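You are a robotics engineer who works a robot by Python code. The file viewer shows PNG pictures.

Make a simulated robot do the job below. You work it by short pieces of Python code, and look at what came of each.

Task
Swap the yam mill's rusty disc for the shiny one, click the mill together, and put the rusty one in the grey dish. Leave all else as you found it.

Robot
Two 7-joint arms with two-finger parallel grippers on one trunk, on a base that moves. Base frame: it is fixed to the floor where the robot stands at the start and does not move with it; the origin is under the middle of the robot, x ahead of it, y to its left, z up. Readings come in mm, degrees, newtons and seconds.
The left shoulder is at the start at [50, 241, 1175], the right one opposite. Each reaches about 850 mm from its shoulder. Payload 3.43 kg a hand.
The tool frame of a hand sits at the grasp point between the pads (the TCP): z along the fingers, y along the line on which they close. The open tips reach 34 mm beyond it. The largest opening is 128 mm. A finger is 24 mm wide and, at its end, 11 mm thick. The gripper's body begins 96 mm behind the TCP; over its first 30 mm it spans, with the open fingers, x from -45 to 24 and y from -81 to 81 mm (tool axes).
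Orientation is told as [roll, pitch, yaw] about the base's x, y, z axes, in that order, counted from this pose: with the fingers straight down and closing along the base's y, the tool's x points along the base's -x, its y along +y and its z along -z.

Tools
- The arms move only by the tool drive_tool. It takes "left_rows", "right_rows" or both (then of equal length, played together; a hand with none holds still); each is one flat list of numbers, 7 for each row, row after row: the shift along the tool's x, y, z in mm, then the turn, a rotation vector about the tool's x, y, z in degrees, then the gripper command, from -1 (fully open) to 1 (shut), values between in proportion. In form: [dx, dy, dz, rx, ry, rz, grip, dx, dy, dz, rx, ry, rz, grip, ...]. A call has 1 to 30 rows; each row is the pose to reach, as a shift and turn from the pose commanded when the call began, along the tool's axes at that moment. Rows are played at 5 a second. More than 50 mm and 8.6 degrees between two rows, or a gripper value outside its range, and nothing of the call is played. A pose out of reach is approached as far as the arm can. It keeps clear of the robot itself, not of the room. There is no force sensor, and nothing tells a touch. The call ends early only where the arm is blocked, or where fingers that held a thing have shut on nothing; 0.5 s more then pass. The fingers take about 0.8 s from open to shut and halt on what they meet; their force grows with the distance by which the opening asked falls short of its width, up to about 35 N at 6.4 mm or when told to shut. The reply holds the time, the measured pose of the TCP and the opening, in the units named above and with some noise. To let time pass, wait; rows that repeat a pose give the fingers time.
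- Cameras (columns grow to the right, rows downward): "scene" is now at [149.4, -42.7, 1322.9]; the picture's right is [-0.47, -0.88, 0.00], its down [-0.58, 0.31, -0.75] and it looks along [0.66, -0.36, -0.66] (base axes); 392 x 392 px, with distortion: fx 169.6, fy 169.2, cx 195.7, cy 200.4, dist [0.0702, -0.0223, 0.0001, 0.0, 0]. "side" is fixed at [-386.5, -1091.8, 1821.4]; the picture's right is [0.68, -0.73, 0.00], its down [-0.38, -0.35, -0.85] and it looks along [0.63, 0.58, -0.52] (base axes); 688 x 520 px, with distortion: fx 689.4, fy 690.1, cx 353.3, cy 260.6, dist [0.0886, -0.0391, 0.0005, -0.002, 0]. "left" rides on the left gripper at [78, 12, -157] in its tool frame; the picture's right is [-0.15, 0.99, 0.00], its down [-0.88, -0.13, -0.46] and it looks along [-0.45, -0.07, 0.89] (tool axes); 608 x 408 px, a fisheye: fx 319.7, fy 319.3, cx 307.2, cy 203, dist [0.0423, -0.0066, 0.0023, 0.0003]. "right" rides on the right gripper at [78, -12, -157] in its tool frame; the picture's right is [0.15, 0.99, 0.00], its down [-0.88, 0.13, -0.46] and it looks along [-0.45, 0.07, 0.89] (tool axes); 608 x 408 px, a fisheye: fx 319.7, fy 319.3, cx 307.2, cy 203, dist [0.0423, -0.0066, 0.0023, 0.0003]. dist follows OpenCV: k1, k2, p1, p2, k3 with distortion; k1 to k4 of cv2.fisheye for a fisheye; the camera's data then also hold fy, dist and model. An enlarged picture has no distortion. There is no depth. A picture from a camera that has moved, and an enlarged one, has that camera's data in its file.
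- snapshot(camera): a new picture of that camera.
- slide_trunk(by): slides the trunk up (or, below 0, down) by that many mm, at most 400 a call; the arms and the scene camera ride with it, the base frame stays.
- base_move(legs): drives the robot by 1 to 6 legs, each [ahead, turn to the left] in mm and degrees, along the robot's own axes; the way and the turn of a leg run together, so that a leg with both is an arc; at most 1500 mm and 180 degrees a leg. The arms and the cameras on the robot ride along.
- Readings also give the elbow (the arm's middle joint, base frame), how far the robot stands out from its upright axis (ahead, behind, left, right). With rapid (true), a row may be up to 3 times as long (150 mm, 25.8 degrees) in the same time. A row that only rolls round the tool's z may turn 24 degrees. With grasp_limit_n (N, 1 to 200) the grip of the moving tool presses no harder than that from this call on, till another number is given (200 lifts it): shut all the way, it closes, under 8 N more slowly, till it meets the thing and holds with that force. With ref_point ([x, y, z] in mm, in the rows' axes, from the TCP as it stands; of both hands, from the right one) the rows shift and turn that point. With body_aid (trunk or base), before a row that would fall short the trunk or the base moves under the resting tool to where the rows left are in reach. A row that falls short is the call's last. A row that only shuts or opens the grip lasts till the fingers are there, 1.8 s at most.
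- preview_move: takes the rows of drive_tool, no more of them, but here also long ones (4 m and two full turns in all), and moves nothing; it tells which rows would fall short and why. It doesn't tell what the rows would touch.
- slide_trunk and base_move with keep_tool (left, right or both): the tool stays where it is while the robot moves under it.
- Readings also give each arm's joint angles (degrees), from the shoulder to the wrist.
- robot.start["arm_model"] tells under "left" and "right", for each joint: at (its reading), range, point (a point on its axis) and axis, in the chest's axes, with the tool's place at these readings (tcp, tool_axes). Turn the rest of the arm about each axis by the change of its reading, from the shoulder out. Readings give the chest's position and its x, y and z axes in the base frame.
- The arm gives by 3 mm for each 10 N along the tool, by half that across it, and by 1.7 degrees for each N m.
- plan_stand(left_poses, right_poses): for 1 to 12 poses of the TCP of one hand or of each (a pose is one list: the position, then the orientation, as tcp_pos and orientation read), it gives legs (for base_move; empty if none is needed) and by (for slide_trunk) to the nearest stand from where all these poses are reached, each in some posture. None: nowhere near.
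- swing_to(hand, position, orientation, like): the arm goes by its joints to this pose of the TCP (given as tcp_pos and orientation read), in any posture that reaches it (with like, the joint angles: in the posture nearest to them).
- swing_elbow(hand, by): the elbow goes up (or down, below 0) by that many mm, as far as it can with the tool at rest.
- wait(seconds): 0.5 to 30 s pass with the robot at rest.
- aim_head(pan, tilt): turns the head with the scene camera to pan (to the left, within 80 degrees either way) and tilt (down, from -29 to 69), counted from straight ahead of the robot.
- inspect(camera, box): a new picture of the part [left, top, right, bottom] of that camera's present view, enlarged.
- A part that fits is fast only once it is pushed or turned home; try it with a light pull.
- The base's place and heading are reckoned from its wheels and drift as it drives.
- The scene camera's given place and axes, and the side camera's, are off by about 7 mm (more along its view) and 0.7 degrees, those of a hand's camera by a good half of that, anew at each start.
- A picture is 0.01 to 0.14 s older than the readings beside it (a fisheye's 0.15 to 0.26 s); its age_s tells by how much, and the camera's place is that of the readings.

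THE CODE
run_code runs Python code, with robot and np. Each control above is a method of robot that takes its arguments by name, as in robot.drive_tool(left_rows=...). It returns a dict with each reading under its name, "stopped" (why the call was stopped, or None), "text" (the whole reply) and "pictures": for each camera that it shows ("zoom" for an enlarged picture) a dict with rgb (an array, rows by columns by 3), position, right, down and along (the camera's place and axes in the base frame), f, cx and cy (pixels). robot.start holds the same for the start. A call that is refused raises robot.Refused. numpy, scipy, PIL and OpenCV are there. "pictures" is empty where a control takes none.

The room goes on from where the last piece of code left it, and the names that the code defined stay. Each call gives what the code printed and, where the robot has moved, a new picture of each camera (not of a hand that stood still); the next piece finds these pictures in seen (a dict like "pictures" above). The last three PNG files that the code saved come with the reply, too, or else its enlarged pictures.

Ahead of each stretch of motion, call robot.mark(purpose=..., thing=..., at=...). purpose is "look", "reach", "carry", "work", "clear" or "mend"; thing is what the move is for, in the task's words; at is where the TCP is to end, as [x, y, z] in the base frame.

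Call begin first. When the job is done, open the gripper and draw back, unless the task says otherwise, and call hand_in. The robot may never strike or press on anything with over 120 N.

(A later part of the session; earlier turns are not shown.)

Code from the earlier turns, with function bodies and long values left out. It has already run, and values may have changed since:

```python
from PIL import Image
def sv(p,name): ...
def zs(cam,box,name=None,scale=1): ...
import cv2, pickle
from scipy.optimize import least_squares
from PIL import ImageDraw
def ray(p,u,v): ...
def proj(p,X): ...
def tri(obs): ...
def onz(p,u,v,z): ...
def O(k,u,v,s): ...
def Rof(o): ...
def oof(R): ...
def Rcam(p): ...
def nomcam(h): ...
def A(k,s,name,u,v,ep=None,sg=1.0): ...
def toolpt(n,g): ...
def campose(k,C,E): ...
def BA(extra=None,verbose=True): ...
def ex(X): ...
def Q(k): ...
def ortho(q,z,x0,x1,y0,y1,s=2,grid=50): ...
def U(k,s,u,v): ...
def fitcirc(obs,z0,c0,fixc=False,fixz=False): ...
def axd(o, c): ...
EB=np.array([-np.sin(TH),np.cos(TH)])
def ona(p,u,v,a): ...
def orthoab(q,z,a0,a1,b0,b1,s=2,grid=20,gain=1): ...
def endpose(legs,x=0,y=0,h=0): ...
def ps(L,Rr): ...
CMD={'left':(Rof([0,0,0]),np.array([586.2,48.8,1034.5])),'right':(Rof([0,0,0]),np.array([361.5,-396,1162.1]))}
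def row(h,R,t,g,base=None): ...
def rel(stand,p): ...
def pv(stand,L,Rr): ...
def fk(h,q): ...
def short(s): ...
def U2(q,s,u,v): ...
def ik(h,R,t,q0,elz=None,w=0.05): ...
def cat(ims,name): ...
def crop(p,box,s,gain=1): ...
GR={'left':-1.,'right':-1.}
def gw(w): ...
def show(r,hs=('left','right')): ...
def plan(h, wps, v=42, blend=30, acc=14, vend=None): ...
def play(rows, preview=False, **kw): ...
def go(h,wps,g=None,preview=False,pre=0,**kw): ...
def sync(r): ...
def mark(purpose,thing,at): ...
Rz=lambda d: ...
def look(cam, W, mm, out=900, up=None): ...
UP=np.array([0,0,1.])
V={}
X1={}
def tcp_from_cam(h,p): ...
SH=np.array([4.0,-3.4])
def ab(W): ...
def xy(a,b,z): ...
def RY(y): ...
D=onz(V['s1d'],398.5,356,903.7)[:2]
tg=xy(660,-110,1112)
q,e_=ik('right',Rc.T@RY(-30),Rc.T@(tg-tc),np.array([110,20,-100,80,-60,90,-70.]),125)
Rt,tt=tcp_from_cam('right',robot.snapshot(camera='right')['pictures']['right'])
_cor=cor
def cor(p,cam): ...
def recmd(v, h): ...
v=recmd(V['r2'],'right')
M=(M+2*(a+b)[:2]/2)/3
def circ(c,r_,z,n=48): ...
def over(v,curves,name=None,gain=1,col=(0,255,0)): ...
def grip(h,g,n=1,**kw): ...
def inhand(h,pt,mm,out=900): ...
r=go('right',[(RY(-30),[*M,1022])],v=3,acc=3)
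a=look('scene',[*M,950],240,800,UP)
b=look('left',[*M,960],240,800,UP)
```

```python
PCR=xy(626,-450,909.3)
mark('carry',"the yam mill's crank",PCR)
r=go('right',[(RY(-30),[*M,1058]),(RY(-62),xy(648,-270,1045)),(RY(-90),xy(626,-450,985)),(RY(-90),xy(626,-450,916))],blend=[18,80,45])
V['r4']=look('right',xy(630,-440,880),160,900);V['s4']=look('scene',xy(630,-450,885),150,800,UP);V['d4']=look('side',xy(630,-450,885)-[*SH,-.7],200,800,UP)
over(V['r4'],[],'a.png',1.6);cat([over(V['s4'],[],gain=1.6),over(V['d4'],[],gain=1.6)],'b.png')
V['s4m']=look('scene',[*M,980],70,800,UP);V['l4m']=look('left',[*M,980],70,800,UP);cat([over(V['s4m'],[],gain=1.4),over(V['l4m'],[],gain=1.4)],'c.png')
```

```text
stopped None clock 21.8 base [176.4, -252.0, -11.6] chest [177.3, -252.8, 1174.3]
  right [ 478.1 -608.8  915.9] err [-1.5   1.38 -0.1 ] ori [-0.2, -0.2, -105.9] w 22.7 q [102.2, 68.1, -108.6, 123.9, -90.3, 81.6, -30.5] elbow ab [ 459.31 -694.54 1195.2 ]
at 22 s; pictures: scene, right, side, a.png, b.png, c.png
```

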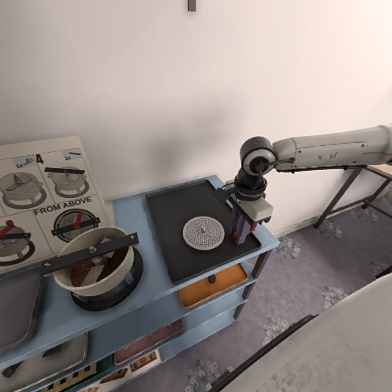

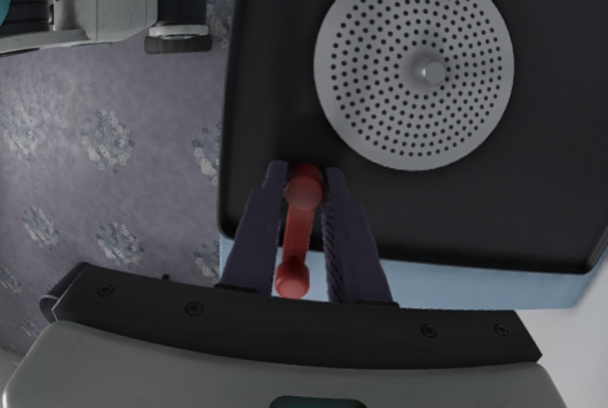

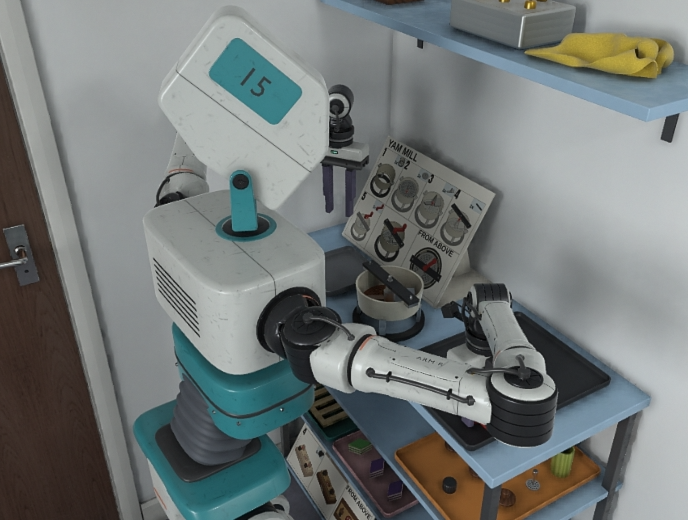

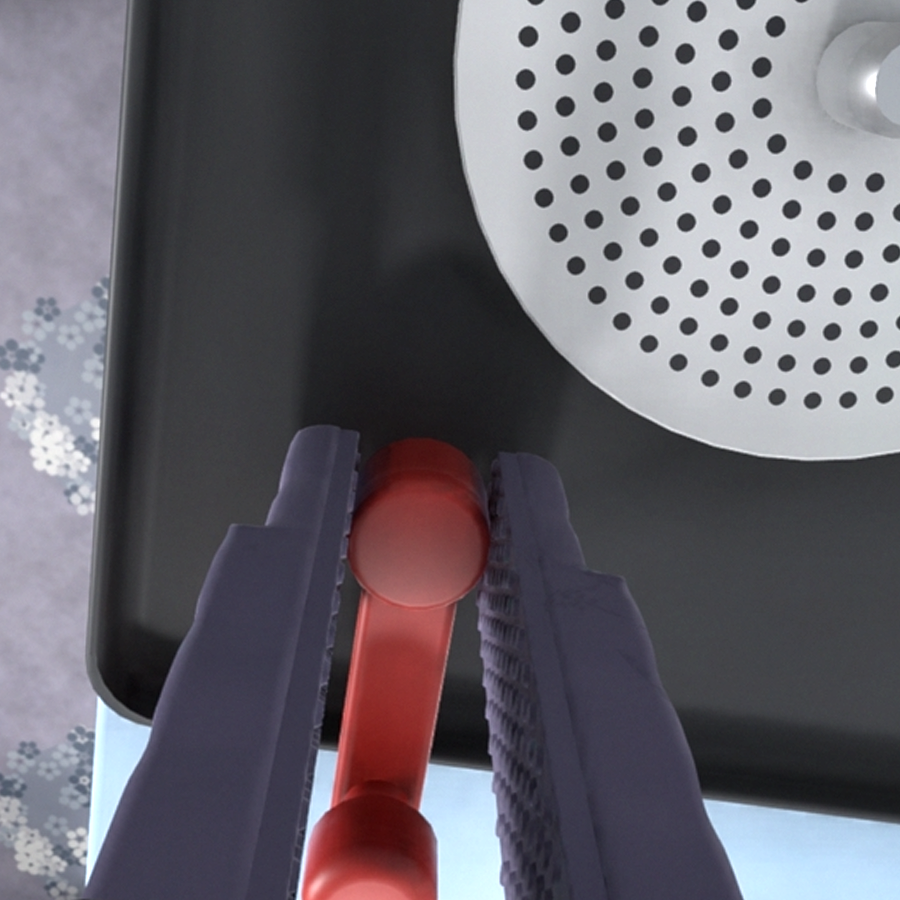

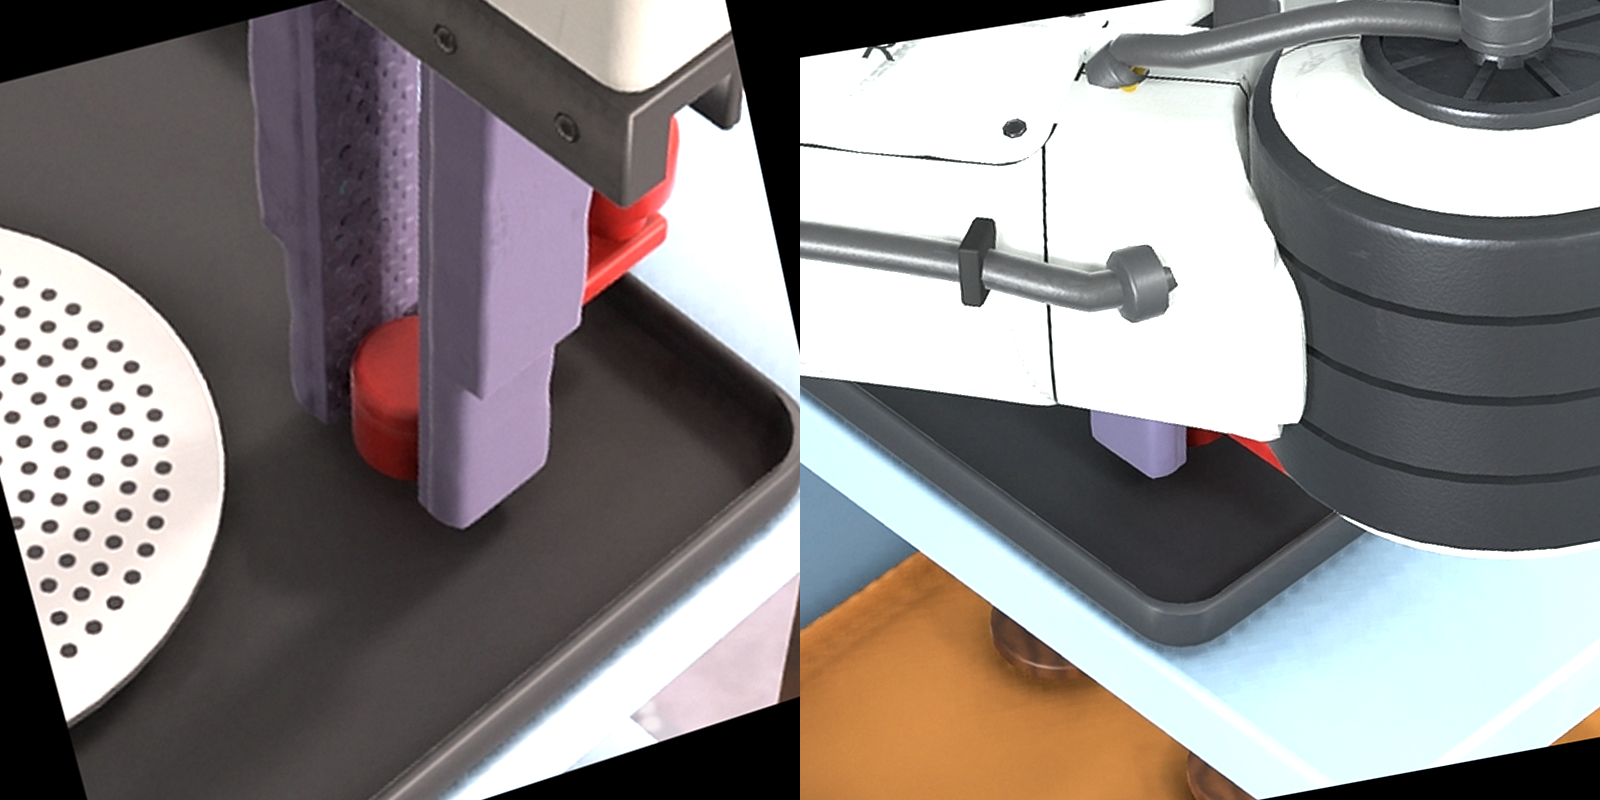

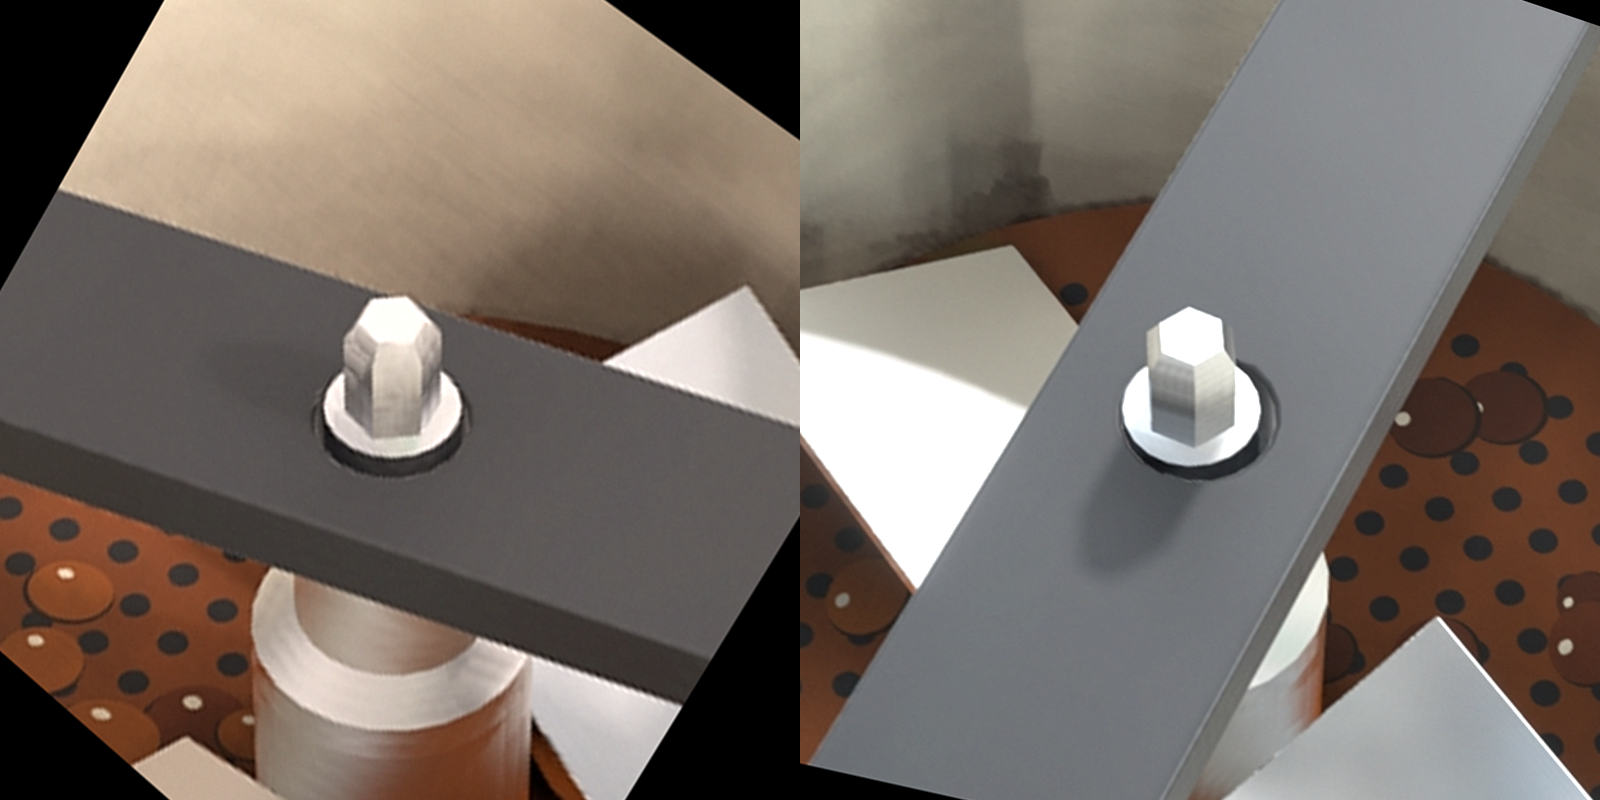

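```python
V['crank_2']=inhand('right',[-20,0,20],110)
def totool(v,pose):
    R,t=pose;q=dict(v);q.update(position=R.T@(v['position']-t),right=R.T@v['right'],down=R.T@v['down'],along=R.T@v['along']);return q
cat([over(V['crank_ref'],[],gain=1.5),over(V['crank_2'],[],gain=1.3)],'a.png')
V['r4d']=look('right',[*D,885],150,1000)
over(V['r4d'],[circ(D,65,883.5,90),circ(D,6,903.7,16)],'b.png')
s_,l_=V['s4m'],V['l4m']
print('stub top',tri([(s_,391,319),(l_,391,336)]),'collar',tri([(s_,393,408),(l_,391,409)]),'hole',tri([(s_,392,419),(l_,401,418)]))
```

```text
stub top (array([ 622.34, -276.15,  989.9 ]), [0.3, 0.3]) collar (array([ 622.39, -276.3 ,  978.58]), [0.3, 0.3]) hole (array([ 621.58, -276.19,  977.81]), [0.1, 0.1])
at 22 s; pictures: a.png, b.png
```

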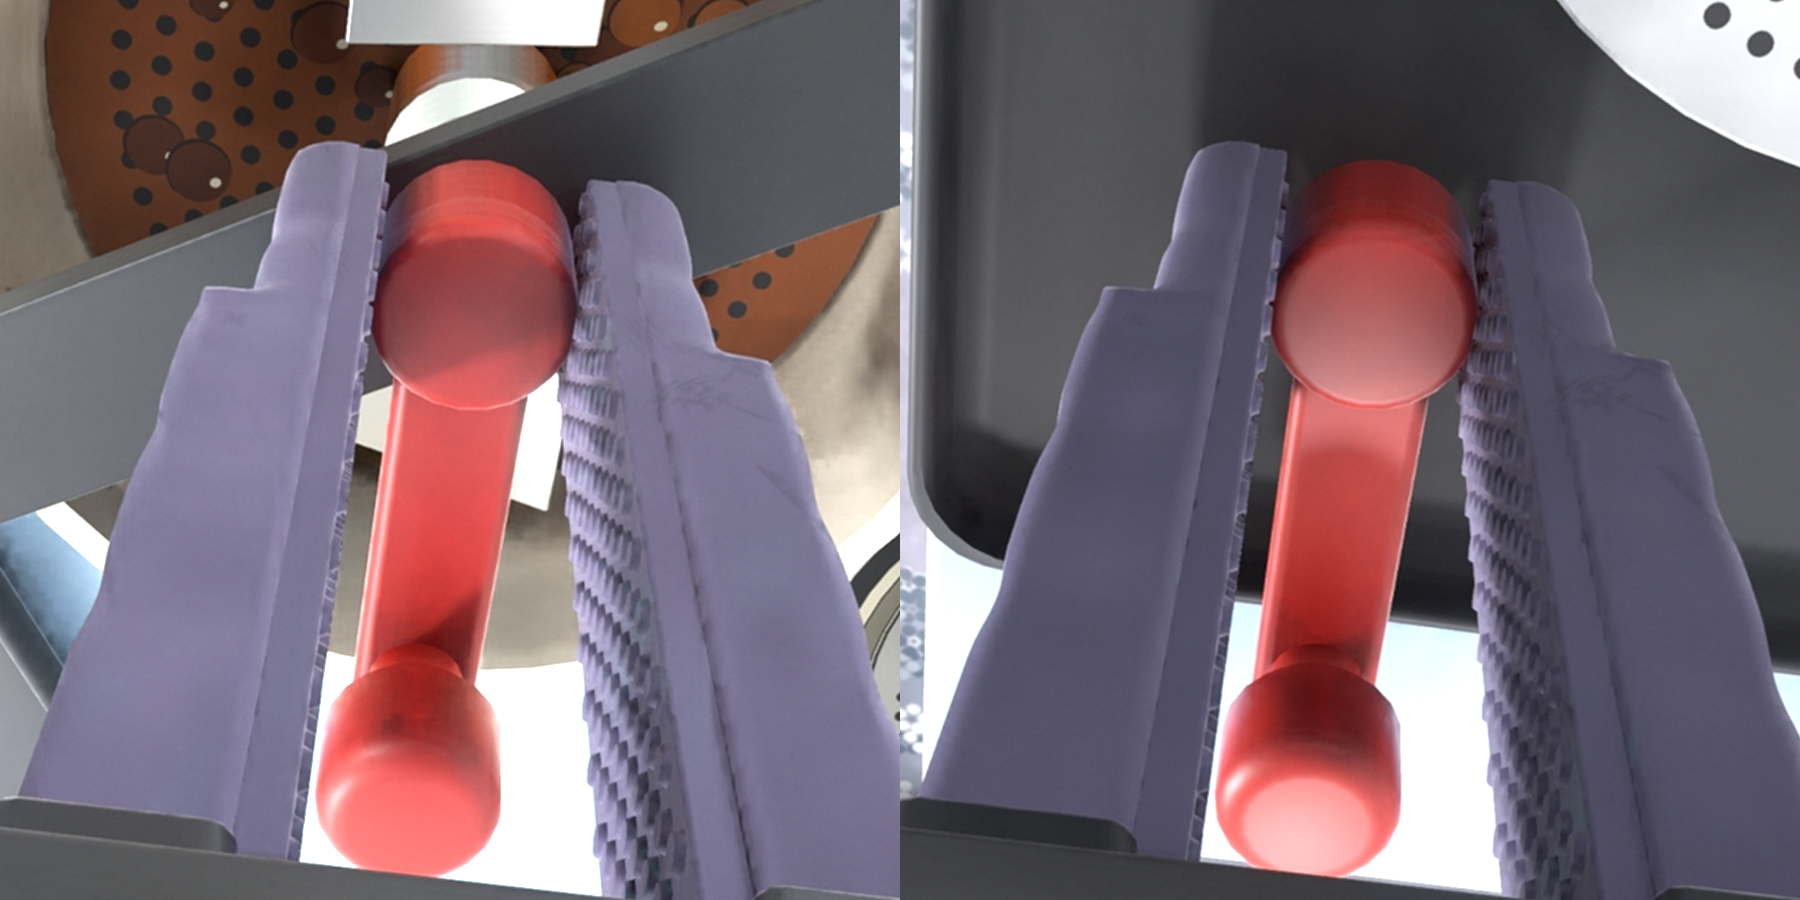

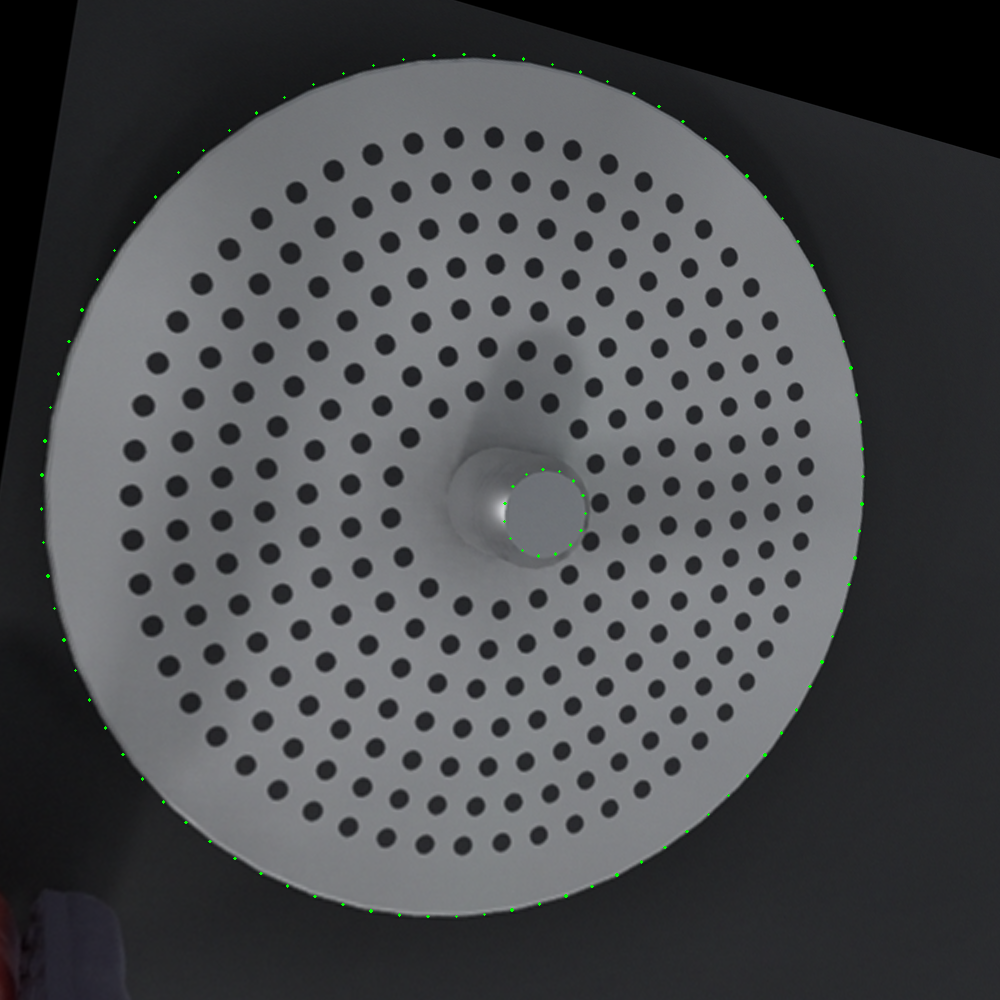

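```python
PCR=xy(626,-450,908.0)
mark('carry',"the yam mill's crank",PCR)
r=go('right',[(RY(-90),PCR)],v=4,acc=4,vend=2)
V['crank_3']=inhand('right',[-20,0,20],110);V['r5d']=look('right',[*D,885],150,1000)
mark('clear',"the yam mill's crank",xy(626,-450,985))
grip('right',gw(40))
V['crank_4']=inhand('right',[-20,0,20],110);V['r6d']=look('right',[*D,885],150,1000)
cat([over(V['crank_3'],[],gain=1.3),over(V['crank_4'],[],gain=1.3)],'a.png')
def holes(v,c,z,rmin=15,rmax=58):
    g=cv2.cvtColor(v['rgb'],cv2.COLOR_RGB2GRAY).astype(np.float32);bg=cv2.medianBlur(g.astype(np.uint8),61).astype(np.float32)
    n,lab,stt,cen=cv2.connectedComponentsWithStats((g<.6*bg).astype(np.uint8))
    W=np.array([onz(v,*cen[i],z)[:2] for i in range(1,n) if 100<stt[i,4]<900]);d=np.linalg.norm(W-c,axis=1)
    W=W[(d>52)&(d<rmax)];s=least_squares(lambda x:np.linalg.norm(W-x[:2],axis=1)-x[2],[*c,54],loss='soft_l1',f_scale=.2);return s.x,len(W)
for k in('r4d','r5d','r6d'):print(k,holes(V[k],D,883.5))
```

```text
stopped None clock 22.9 base [176.4, -252.0, -11.6] chest [177.3, -252.7, 1174.3]
  right [ 480.3 -610.1  908.7] err [0.7  0.08 0.7 ] ori [-0.1, -0.2, -106.3] w 22.7 q [101.1, 67.7, -109.0, 123.3, -91.3, 80.5, -30.0] elbow ab [ 461.36 -693.73 1195.6 ]
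stopped None clock 23.7 base [176.4, -252.0, -11.6] chest [177.3, -252.7, 1174.3]
  right [ 479.8 -611.5  907.4] err [ 0.2  -1.32 -0.6 ] ori [0.0, -0.2, -106.3] w 39.9 q [101.1, 68.0, -109.0, 123.5, -91.4, 80.5, -30.1] elbow ab [ 459.51 -697.39 1194.5 ]
r4d (array([ 558.94, -546.7 ,   53.62]), 54)
r5d (array([ 557.73, -546.51,   53.99]), 54)
r6d (array([ 558.19, -545.99,   54.19]), 54)
at 24 s; pictures: scene, right, side, a.png
```

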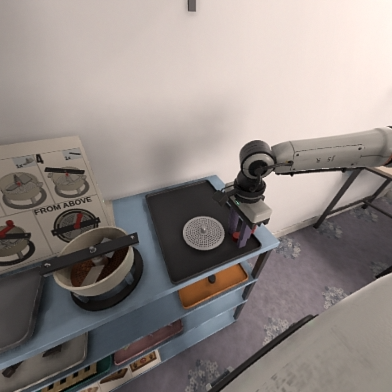

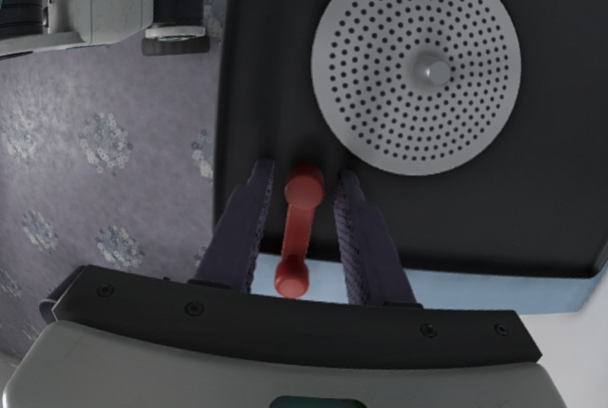

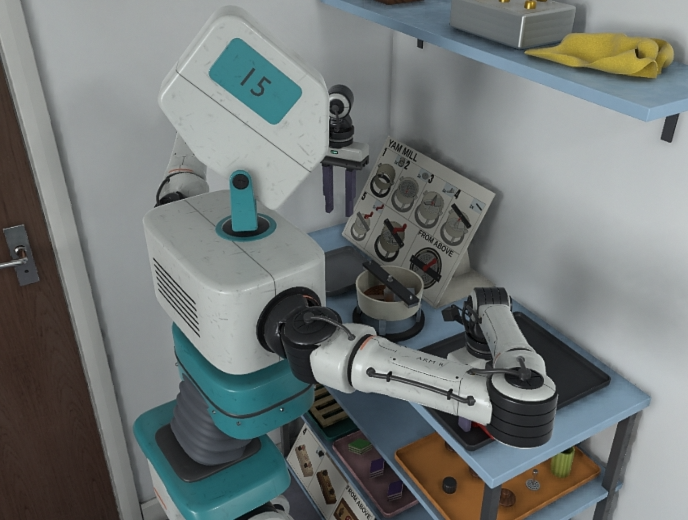

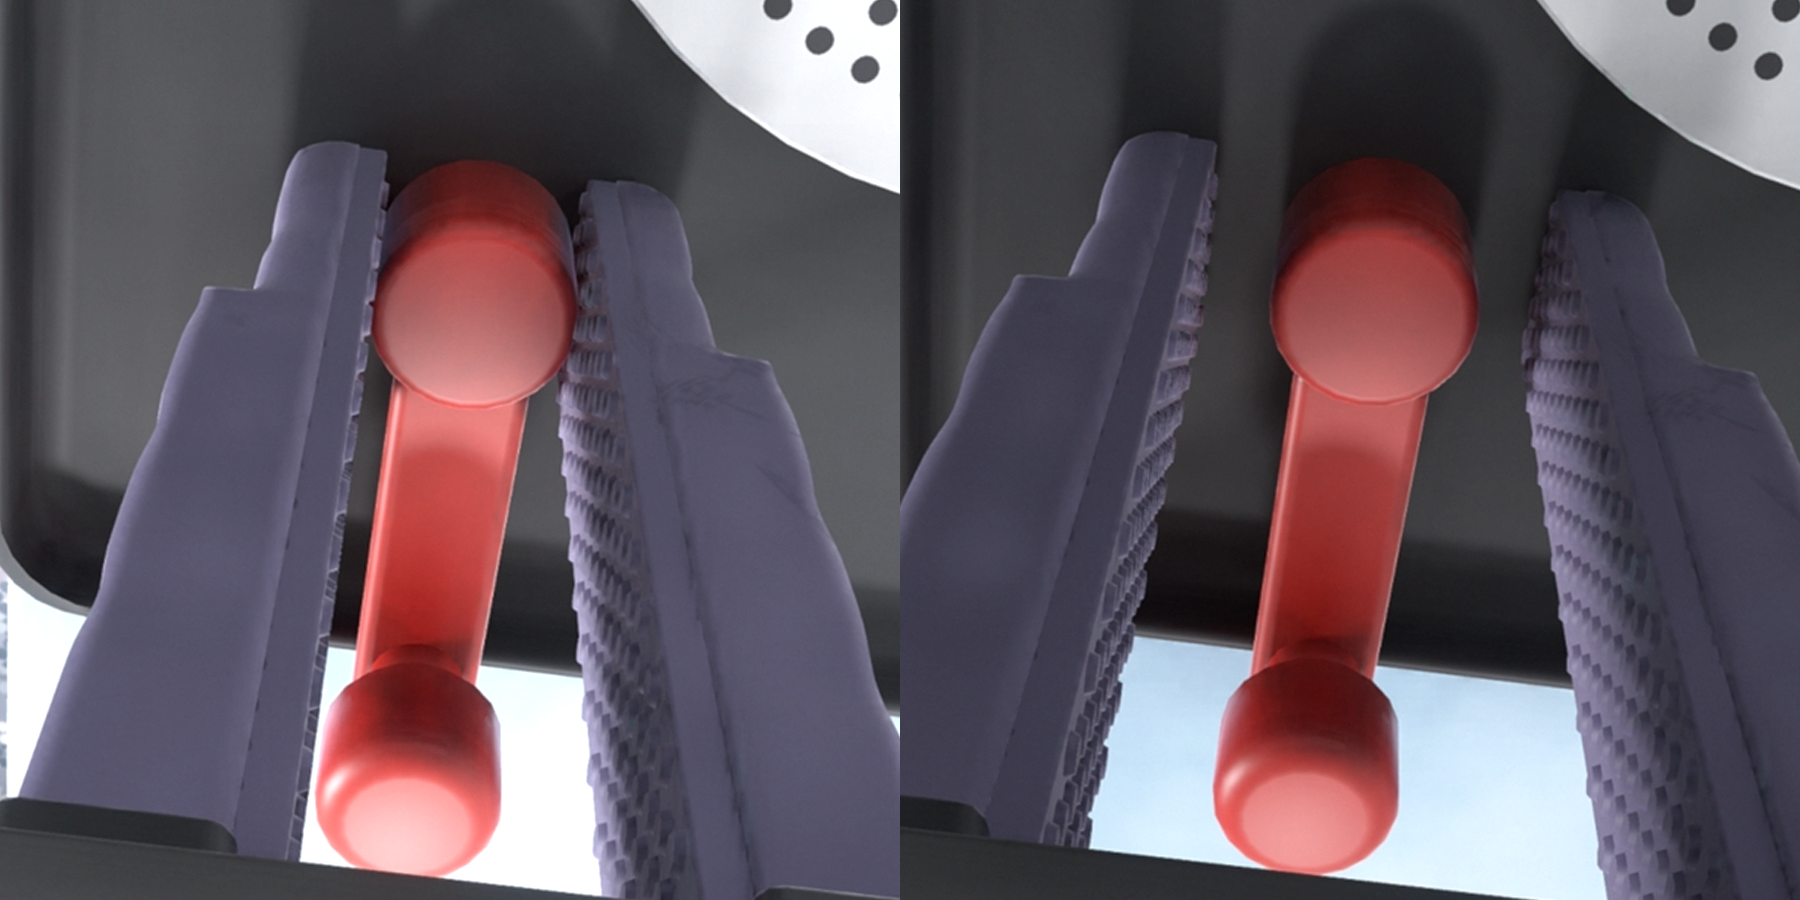

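```python
MB=np.array([621.5,-276.6])
mark('reach',"the yam mill's bar",[*MB,1005])
r=go('right',[(RY(-90),xy(626,-450,1000)),(RY(-90),xy(648,-270,1058)),(RY(-90),[*MB,1062]),(RY(-90),[*MB,1005])],g=gw(44),blend=[50,80,25],vend=7)
V['bar_open']=inhand('right',[0,0,28],240,1100)
def rect(c,ang,L,Wd,z,n=14):
    e1=np.array([np.cos(np.radians(ang)),np.sin(np.radians(ang))]);e2=np.array([-e1[1],e1[0]])
    cs=[c+i*Wd/2*e1+j*L/2*e2 for i,j in[(1,1),(1,-1),(-1,-1),(-1,1),(1,1)]]
    return np.array([[*(cs[k]+(cs[k+1]-cs[k])*s),z] for k in range(4) for s in np.linspace(0,1,n)])
over(V['bar_open'],[rect(MB,-16.15,186,28,977.5),circ(M+82*EB,2,983,10),circ(M-82*EB,2,983,10),circ(M,3,990,10)],'a.png',1.5)
V['s5']=look('scene',[*M,975],130,800,UP);V['l5']=look('left',[*M,975],130,800,UP)
cat([over(V['s5'],[],gain=1.4),over(V['l5'],[],gain=1.4)],'b.png')
```

```text
stopped None clock 27.4 base [176.4, -252.0, -11.6] chest [177.3, -252.7, 1175.2]
  right [ 620.6 -278.5 1004.9] err [-0.9 -1.9 -0.1] ori [0.0, -0.2, -106.3] w 44.0 q [105.8, 0.1, -98.1, 77.4, -72.8, 85.9, -9.5] elbow ab [ 599.52 -381.8  1259.1 ]
at 27 s; pictures: scene, right, side, a.png, b.png
```

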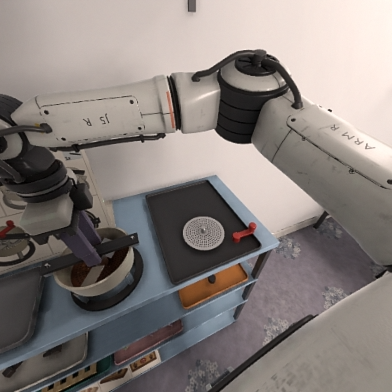

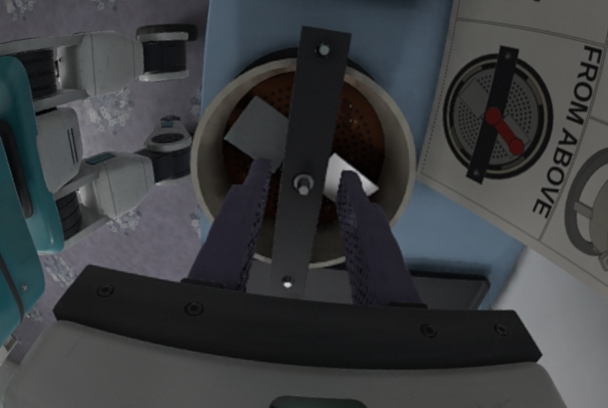

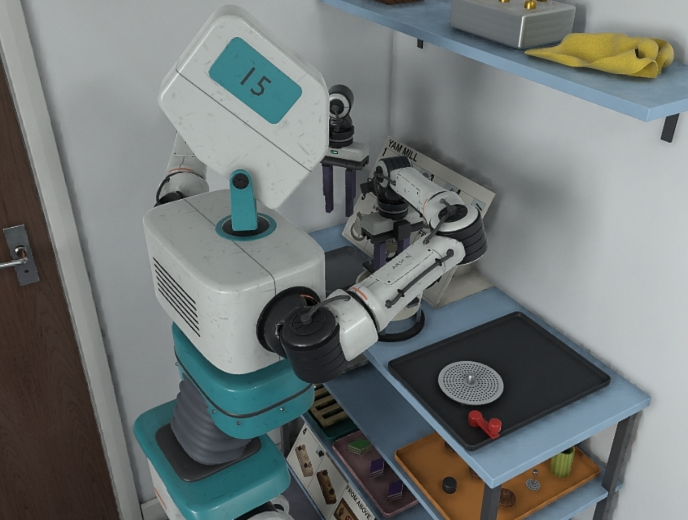

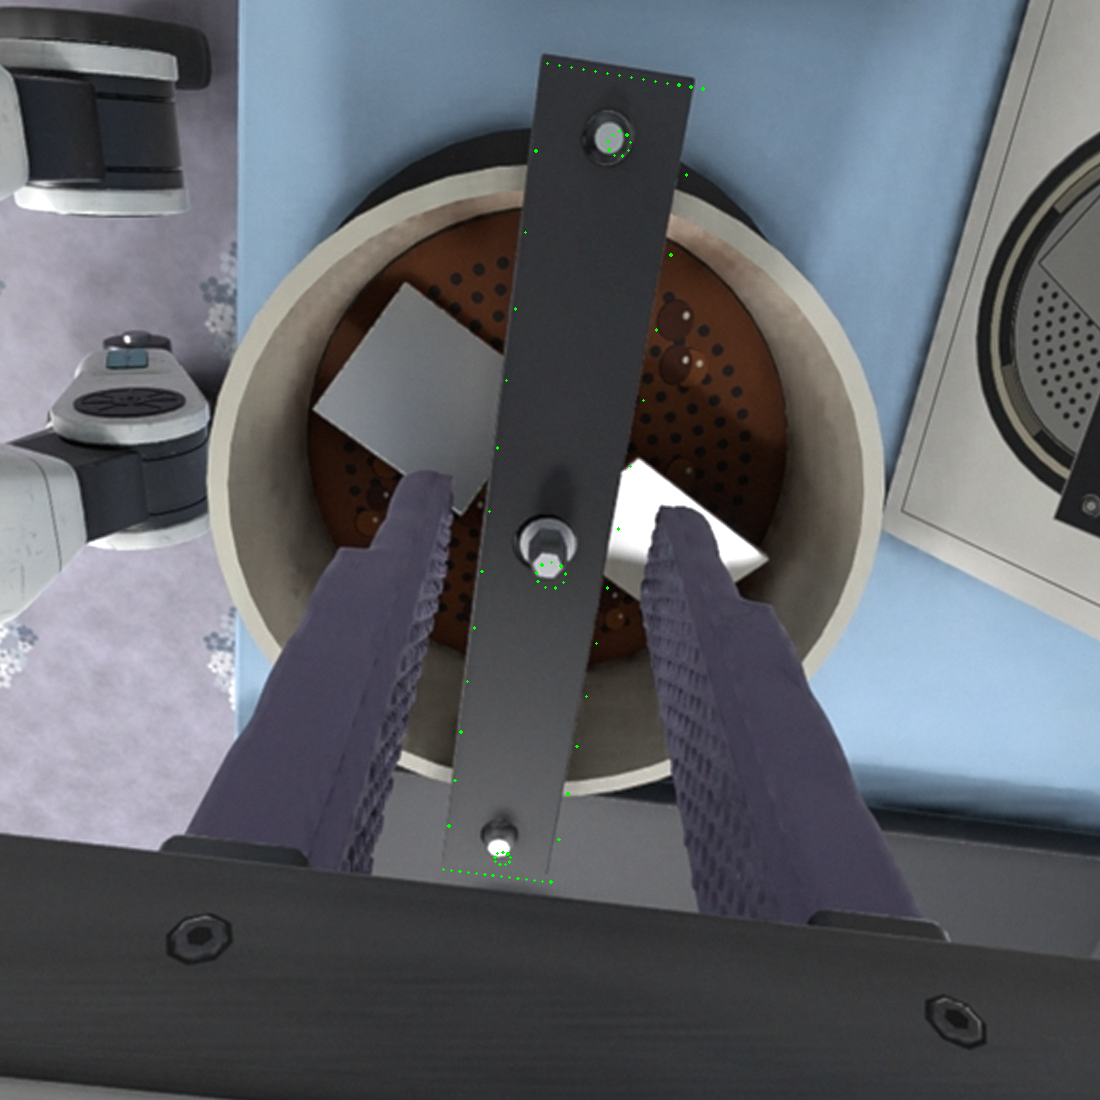

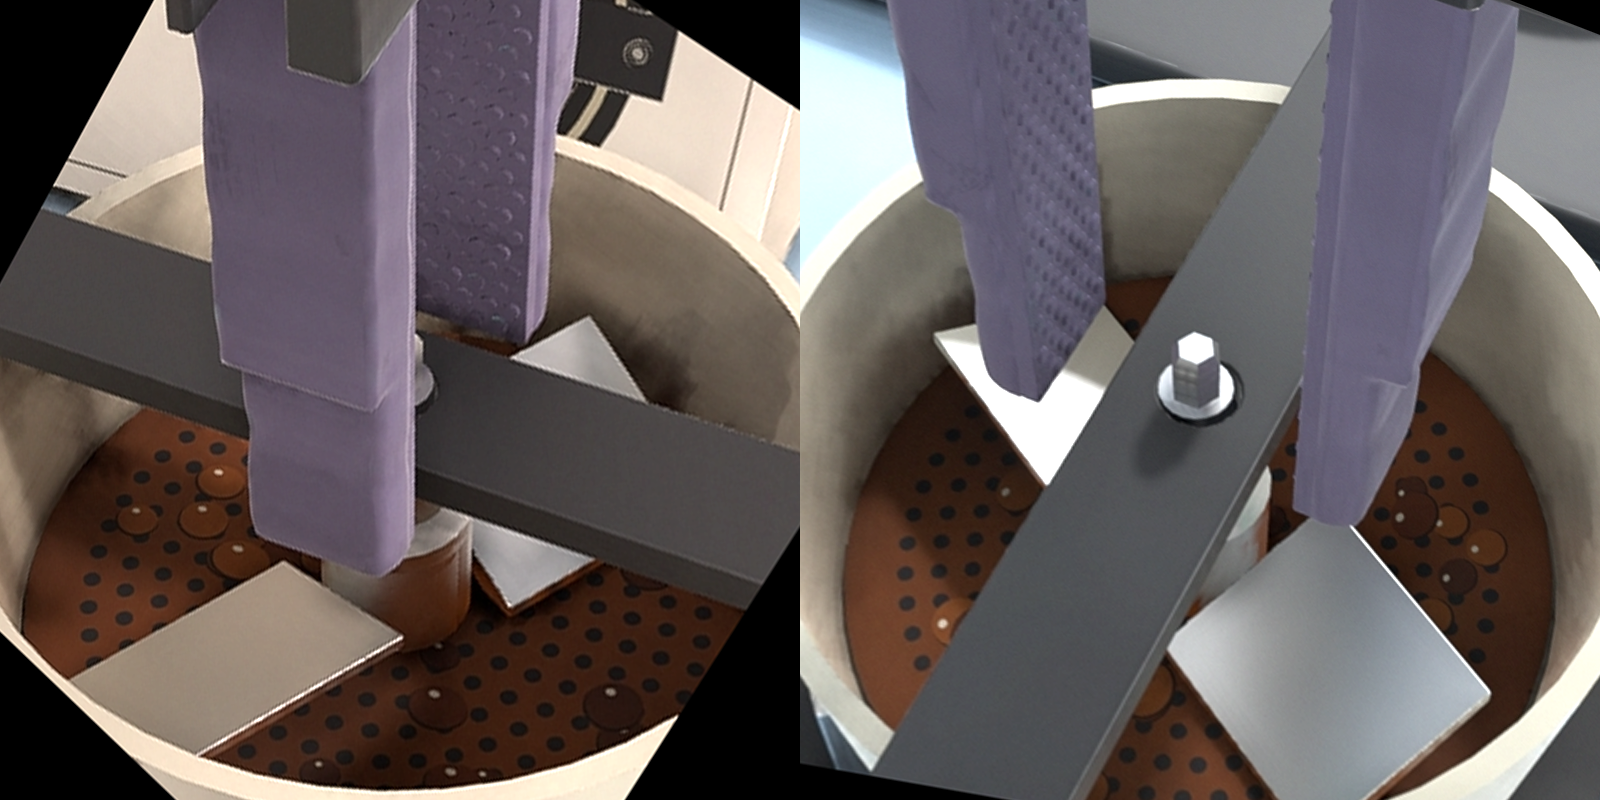

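```python
v=V['bar_open'];a,b=onz(v,609,137,983),onz(v,499,847,983);print(a,b,(a+b)/2,np.linalg.norm(a-b),np.degrees(np.arctan2(*(a-b)[1::-1]))-90)
cs=[onz(v,*p,977.5) for p in[(542,54),(695,78),(442,864),(548,875)]];print(np.mean(cs,0)[:2]-MB)
MB=MB+0.8*(np.mean(cs,0)[:2]-MB)
play({'right':[(RY(-89.9),np.array([*MB,1005]),GR['right']),(RY(-89.9),np.array([*MB,1005]),1)]})
V['bar_ref']=inhand('right',[0,0,28],240,1100)
def barviews(): return [inhand('right',[x,0,27.5],m,500) for x,m in((82,40),(0,40),(-82,45))]
V['bar_ref3']=barviews();BARPOSE=CMD['right']
V['s_br']=look('scene',[*M,950],240,800,UP);V['l_br']=look('left',[*M,960],240,800,UP)
def pinviews(): return [look(c,[*(M+s*82*EB),975],55,400,UP) for c in('scene','left') for s in(1,-1)]
V['pins_ref']=pinviews()
mark('work',"the yam mill's bar",[*MB,1013])
r=go('right',[(RY(-89.9),[*MB,1013])],v=3,acc=3)
a=look('scene',[*M,950],240,800,UP);b=look('left',[*M,960],240,800,UP)
cat([over(V['s_br'],[]),over(a,[])],'a.png');cat([over(V['l_br'],[]),over(b,[])],'b.png')
cat([over(v,[],gain=1.5) for v in V['bar_ref3']],'c.png')
```

```text
[ 643.09 -196.6   983.  ] [ 598.65 -351.74  983.  ] [ 620.87 -274.17  983.  ] 161.37447070666113 -15.986213700408825
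[-0.6   1.99]
stopped None clock 28.6 base [176.4, -252.0, -11.6] chest [177.3, -252.7, 1175.2]
  right [ 620.2 -275.1 1005.7] err [-0.82 -0.09  0.7 ] ori [0.0, -0.1, -105.8] w 27.3 q [105.8, -0.2, -98.1, 77.4, -72.8, 85.9, -9.7] elbow ab [ 600.58 -381.49 1256.9 ]
stopped None clock 29.6 base [176.4, -252.0, -11.6] chest [177.4, -252.7, 1175.3]
  right [ 622.5 -275.  1012.3] err [ 1.48  0.01 -0.7 ] ori [0.0, -0.2, -105.8] w 27.3 q [106.4, -0.4, -97.6, 76.7, -72.4, 86.7, -10.0] elbow ab [ 597.87 -380.4  1260.7 ]
at 30 s; pictures: scene, right, side, a.png, b.png, c.png
```

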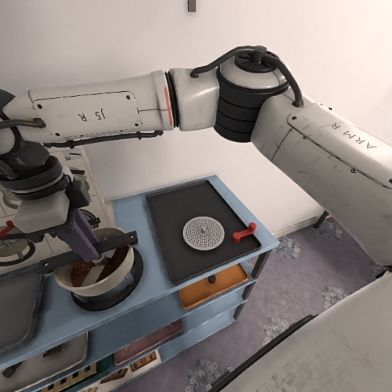

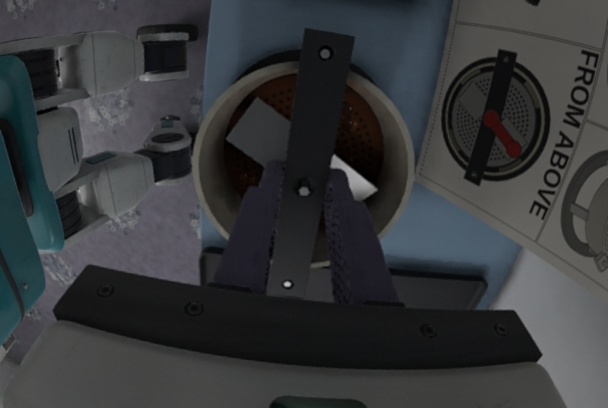

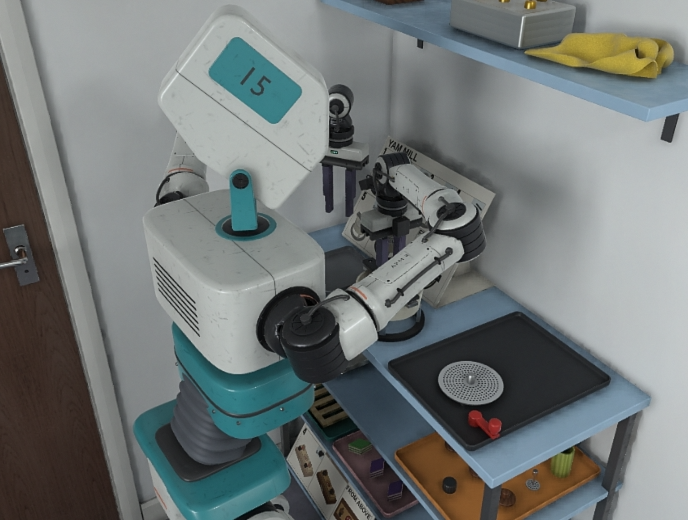

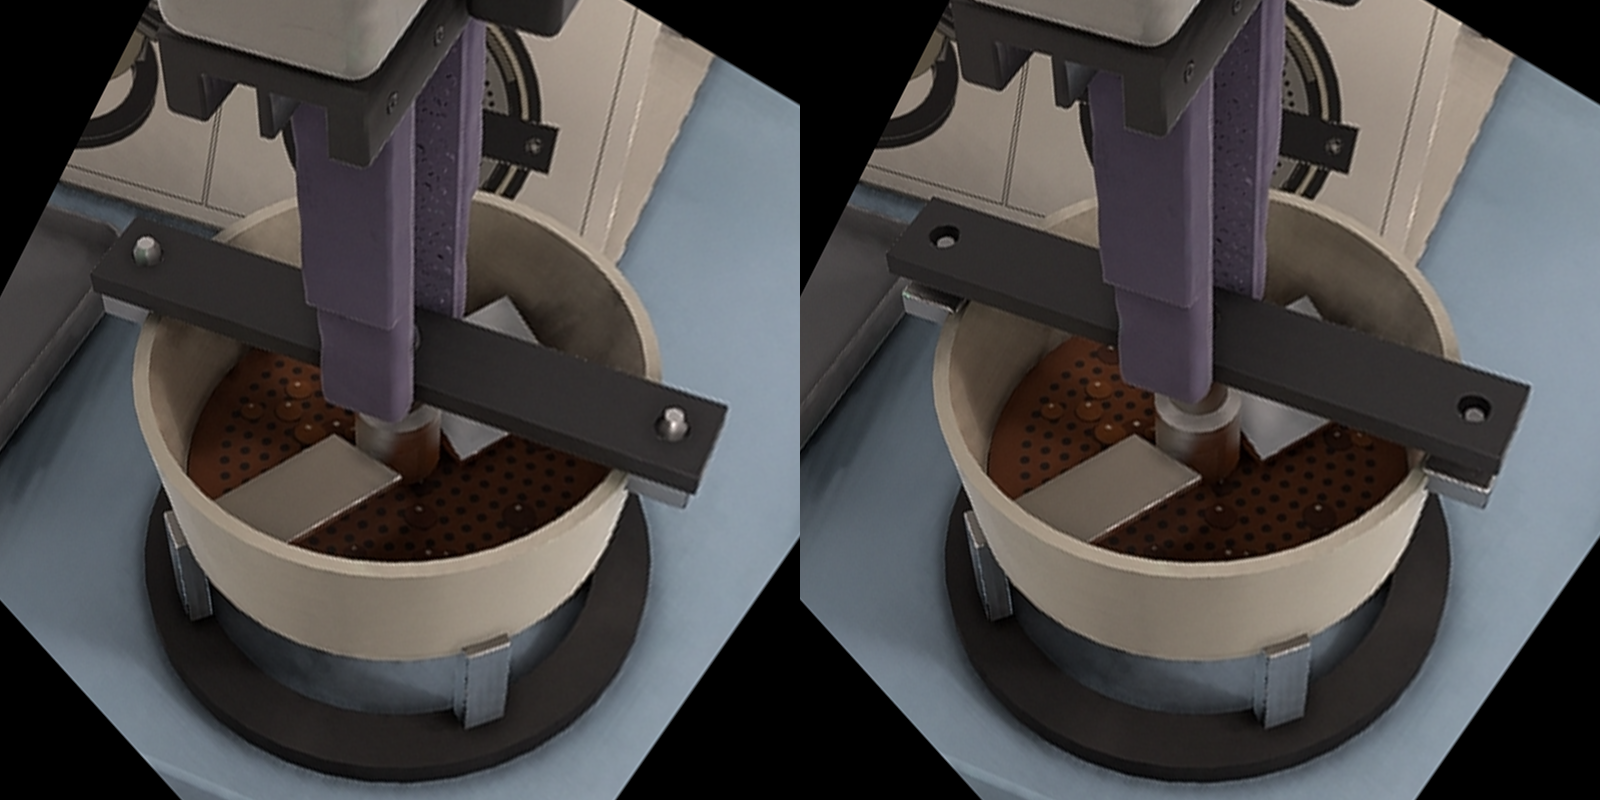

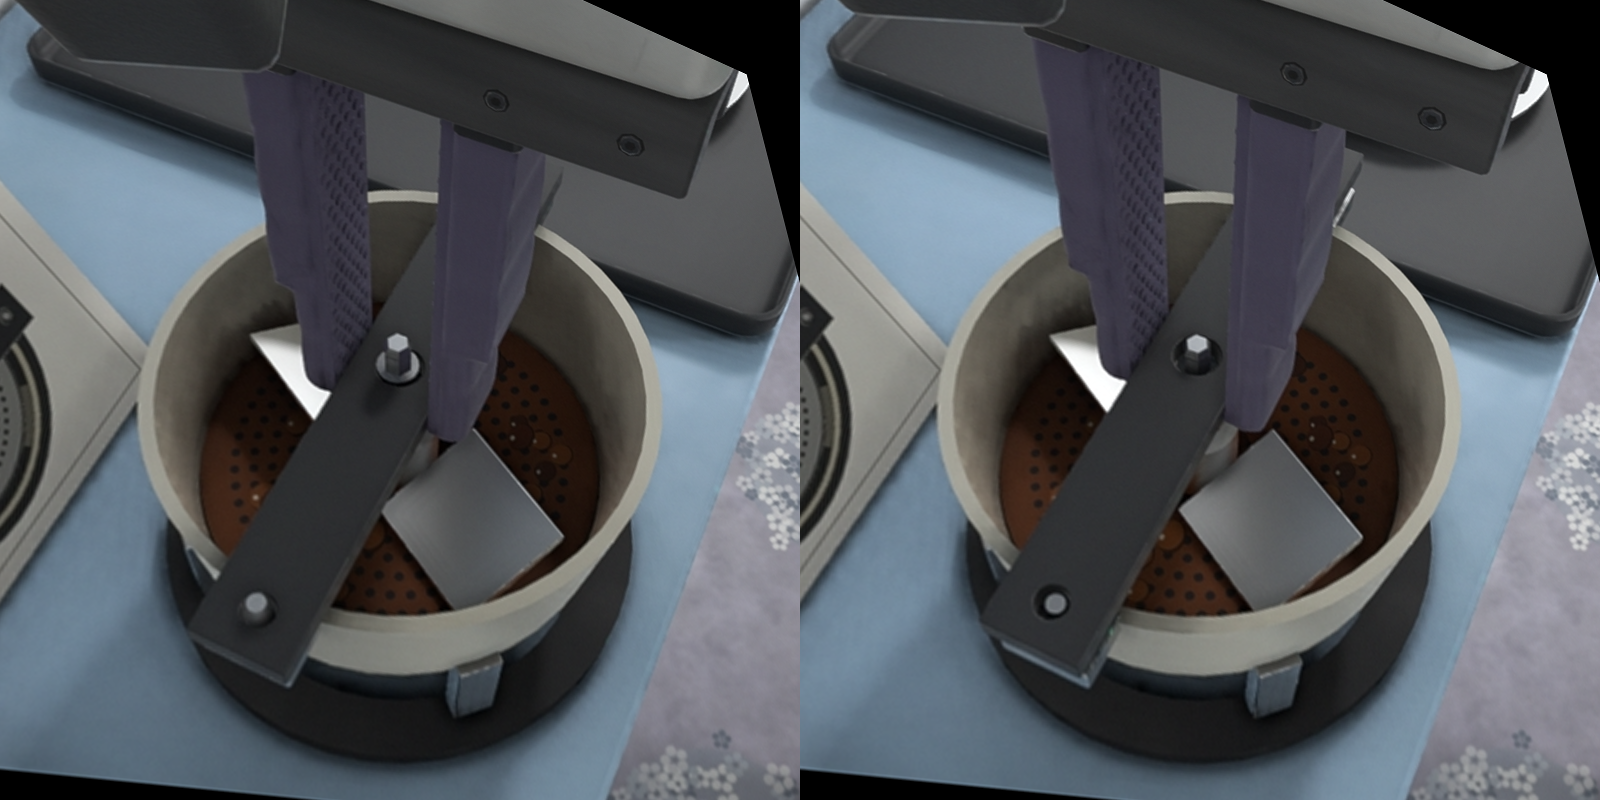

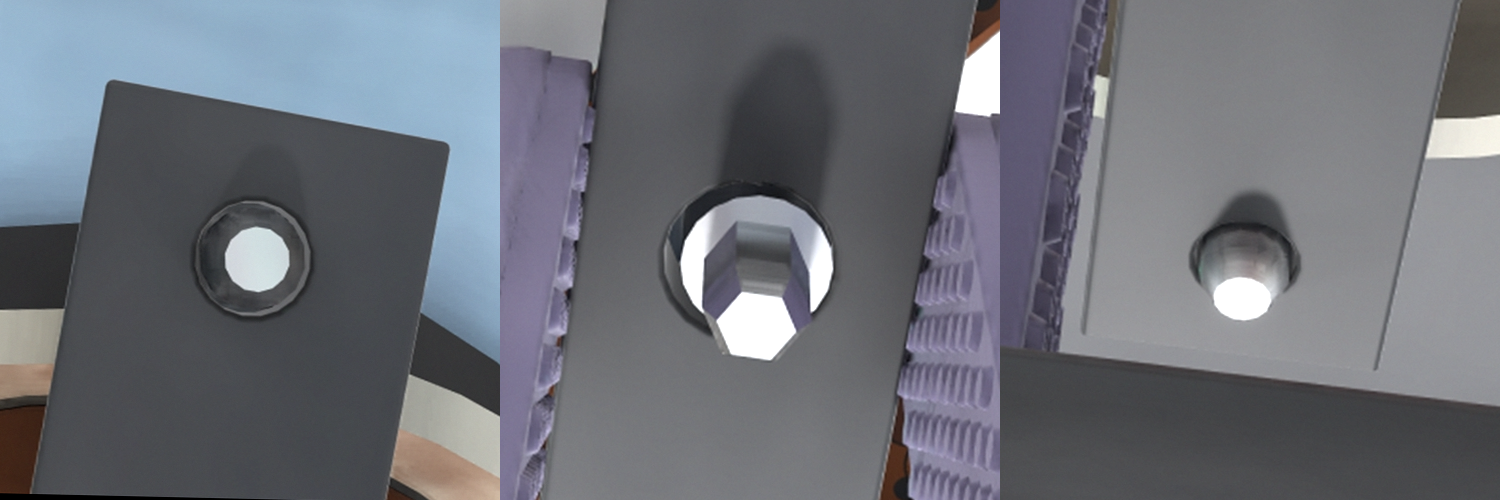

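```python
V['bar_up3']=barviews()
PBAR=xy(792,-385,907.3)
mark('carry',"the yam mill's bar",PBAR)
r=go('right',[(RY(-89.9),[*MB,1055]),(RY(-89.9),xy(750,-290,1040)),(RY(-89.9),xy(792,-385,985)),(RY(-89.9),PBAR)],blend=[18,70,45],acc=11,vend=6)
V['bar_t1']=barviews();V['r7d']=look('right',[*D,885],150,1000);print(holes(V['r7d'],D,883.5))
mark('clear',"the yam mill's bar",xy(792,-385,980))
grip('right',gw(42))
V['bar_t2']=barviews();V['r8d']=look('right',[*D,885],150,1000);print(holes(V['r8d'],D,883.5))
def grid(rows,name):
    W=max(sum(i.width for i in r_) for r_ in rows);H=sum(r_[0].height for r_ in rows);im=Image.new('RGB',(W,H));y=0
    for r_ in rows:
        x=0
        for i in r_: im.paste(i,(x,y));x+=i.width
        y+=r_[0].height
    im.save(name)
grid([[over(v,[],gain=2) for v in V[k]] for k in('bar_t1','bar_t2')],'a.png')
V['s6']=look('scene',[*M,955],140,900,UP);V['l6']=look('left',[*M,955],140,900,UP)
cs=[circ([622.35,-276.25],r_,z,24) for r_,z in((6,978.5),(9,969.5),(13,950))]
cat([over(V['s6'],cs,gain=1.4),over(V['l6'],cs,gain=1.4)],'b.png')
```

```text
stopped None clock 33.0 base [176.4, -252.0, -11.6] chest [177.2, -252.7, 1174.5]
  right [ 658.3 -592.9  908.1] err [1.16 1.17 0.8 ] ori [0.0, -0.1, -105.8] w 27.3 q [96.1, 38.1, -105.4, 80.5, -83.3, 79.5, -44.4] elbow ab [ 573.95 -583.02 1196.9 ]
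(array([ 559.07, -546.01,   52.56]), 44)
stopped None clock 33.8 base [176.4, -252.0, -11.6] chest [177.2, -252.7, 1174.5]
  right [ 658.5 -593.   907.8] err [1.36 1.07 0.5 ] ori [0.0, -0.1, -105.8] w 42.2 q [96.1, 38.1, -105.4, 80.4, -83.3, 79.4, -44.5] elbow ab [ 573.95 -583.02 1196.9 ]
(array([ 556.27, -547.06,   53.96]), 43)
at 34 s; pictures: scene, right, side, a.png, b.png
```

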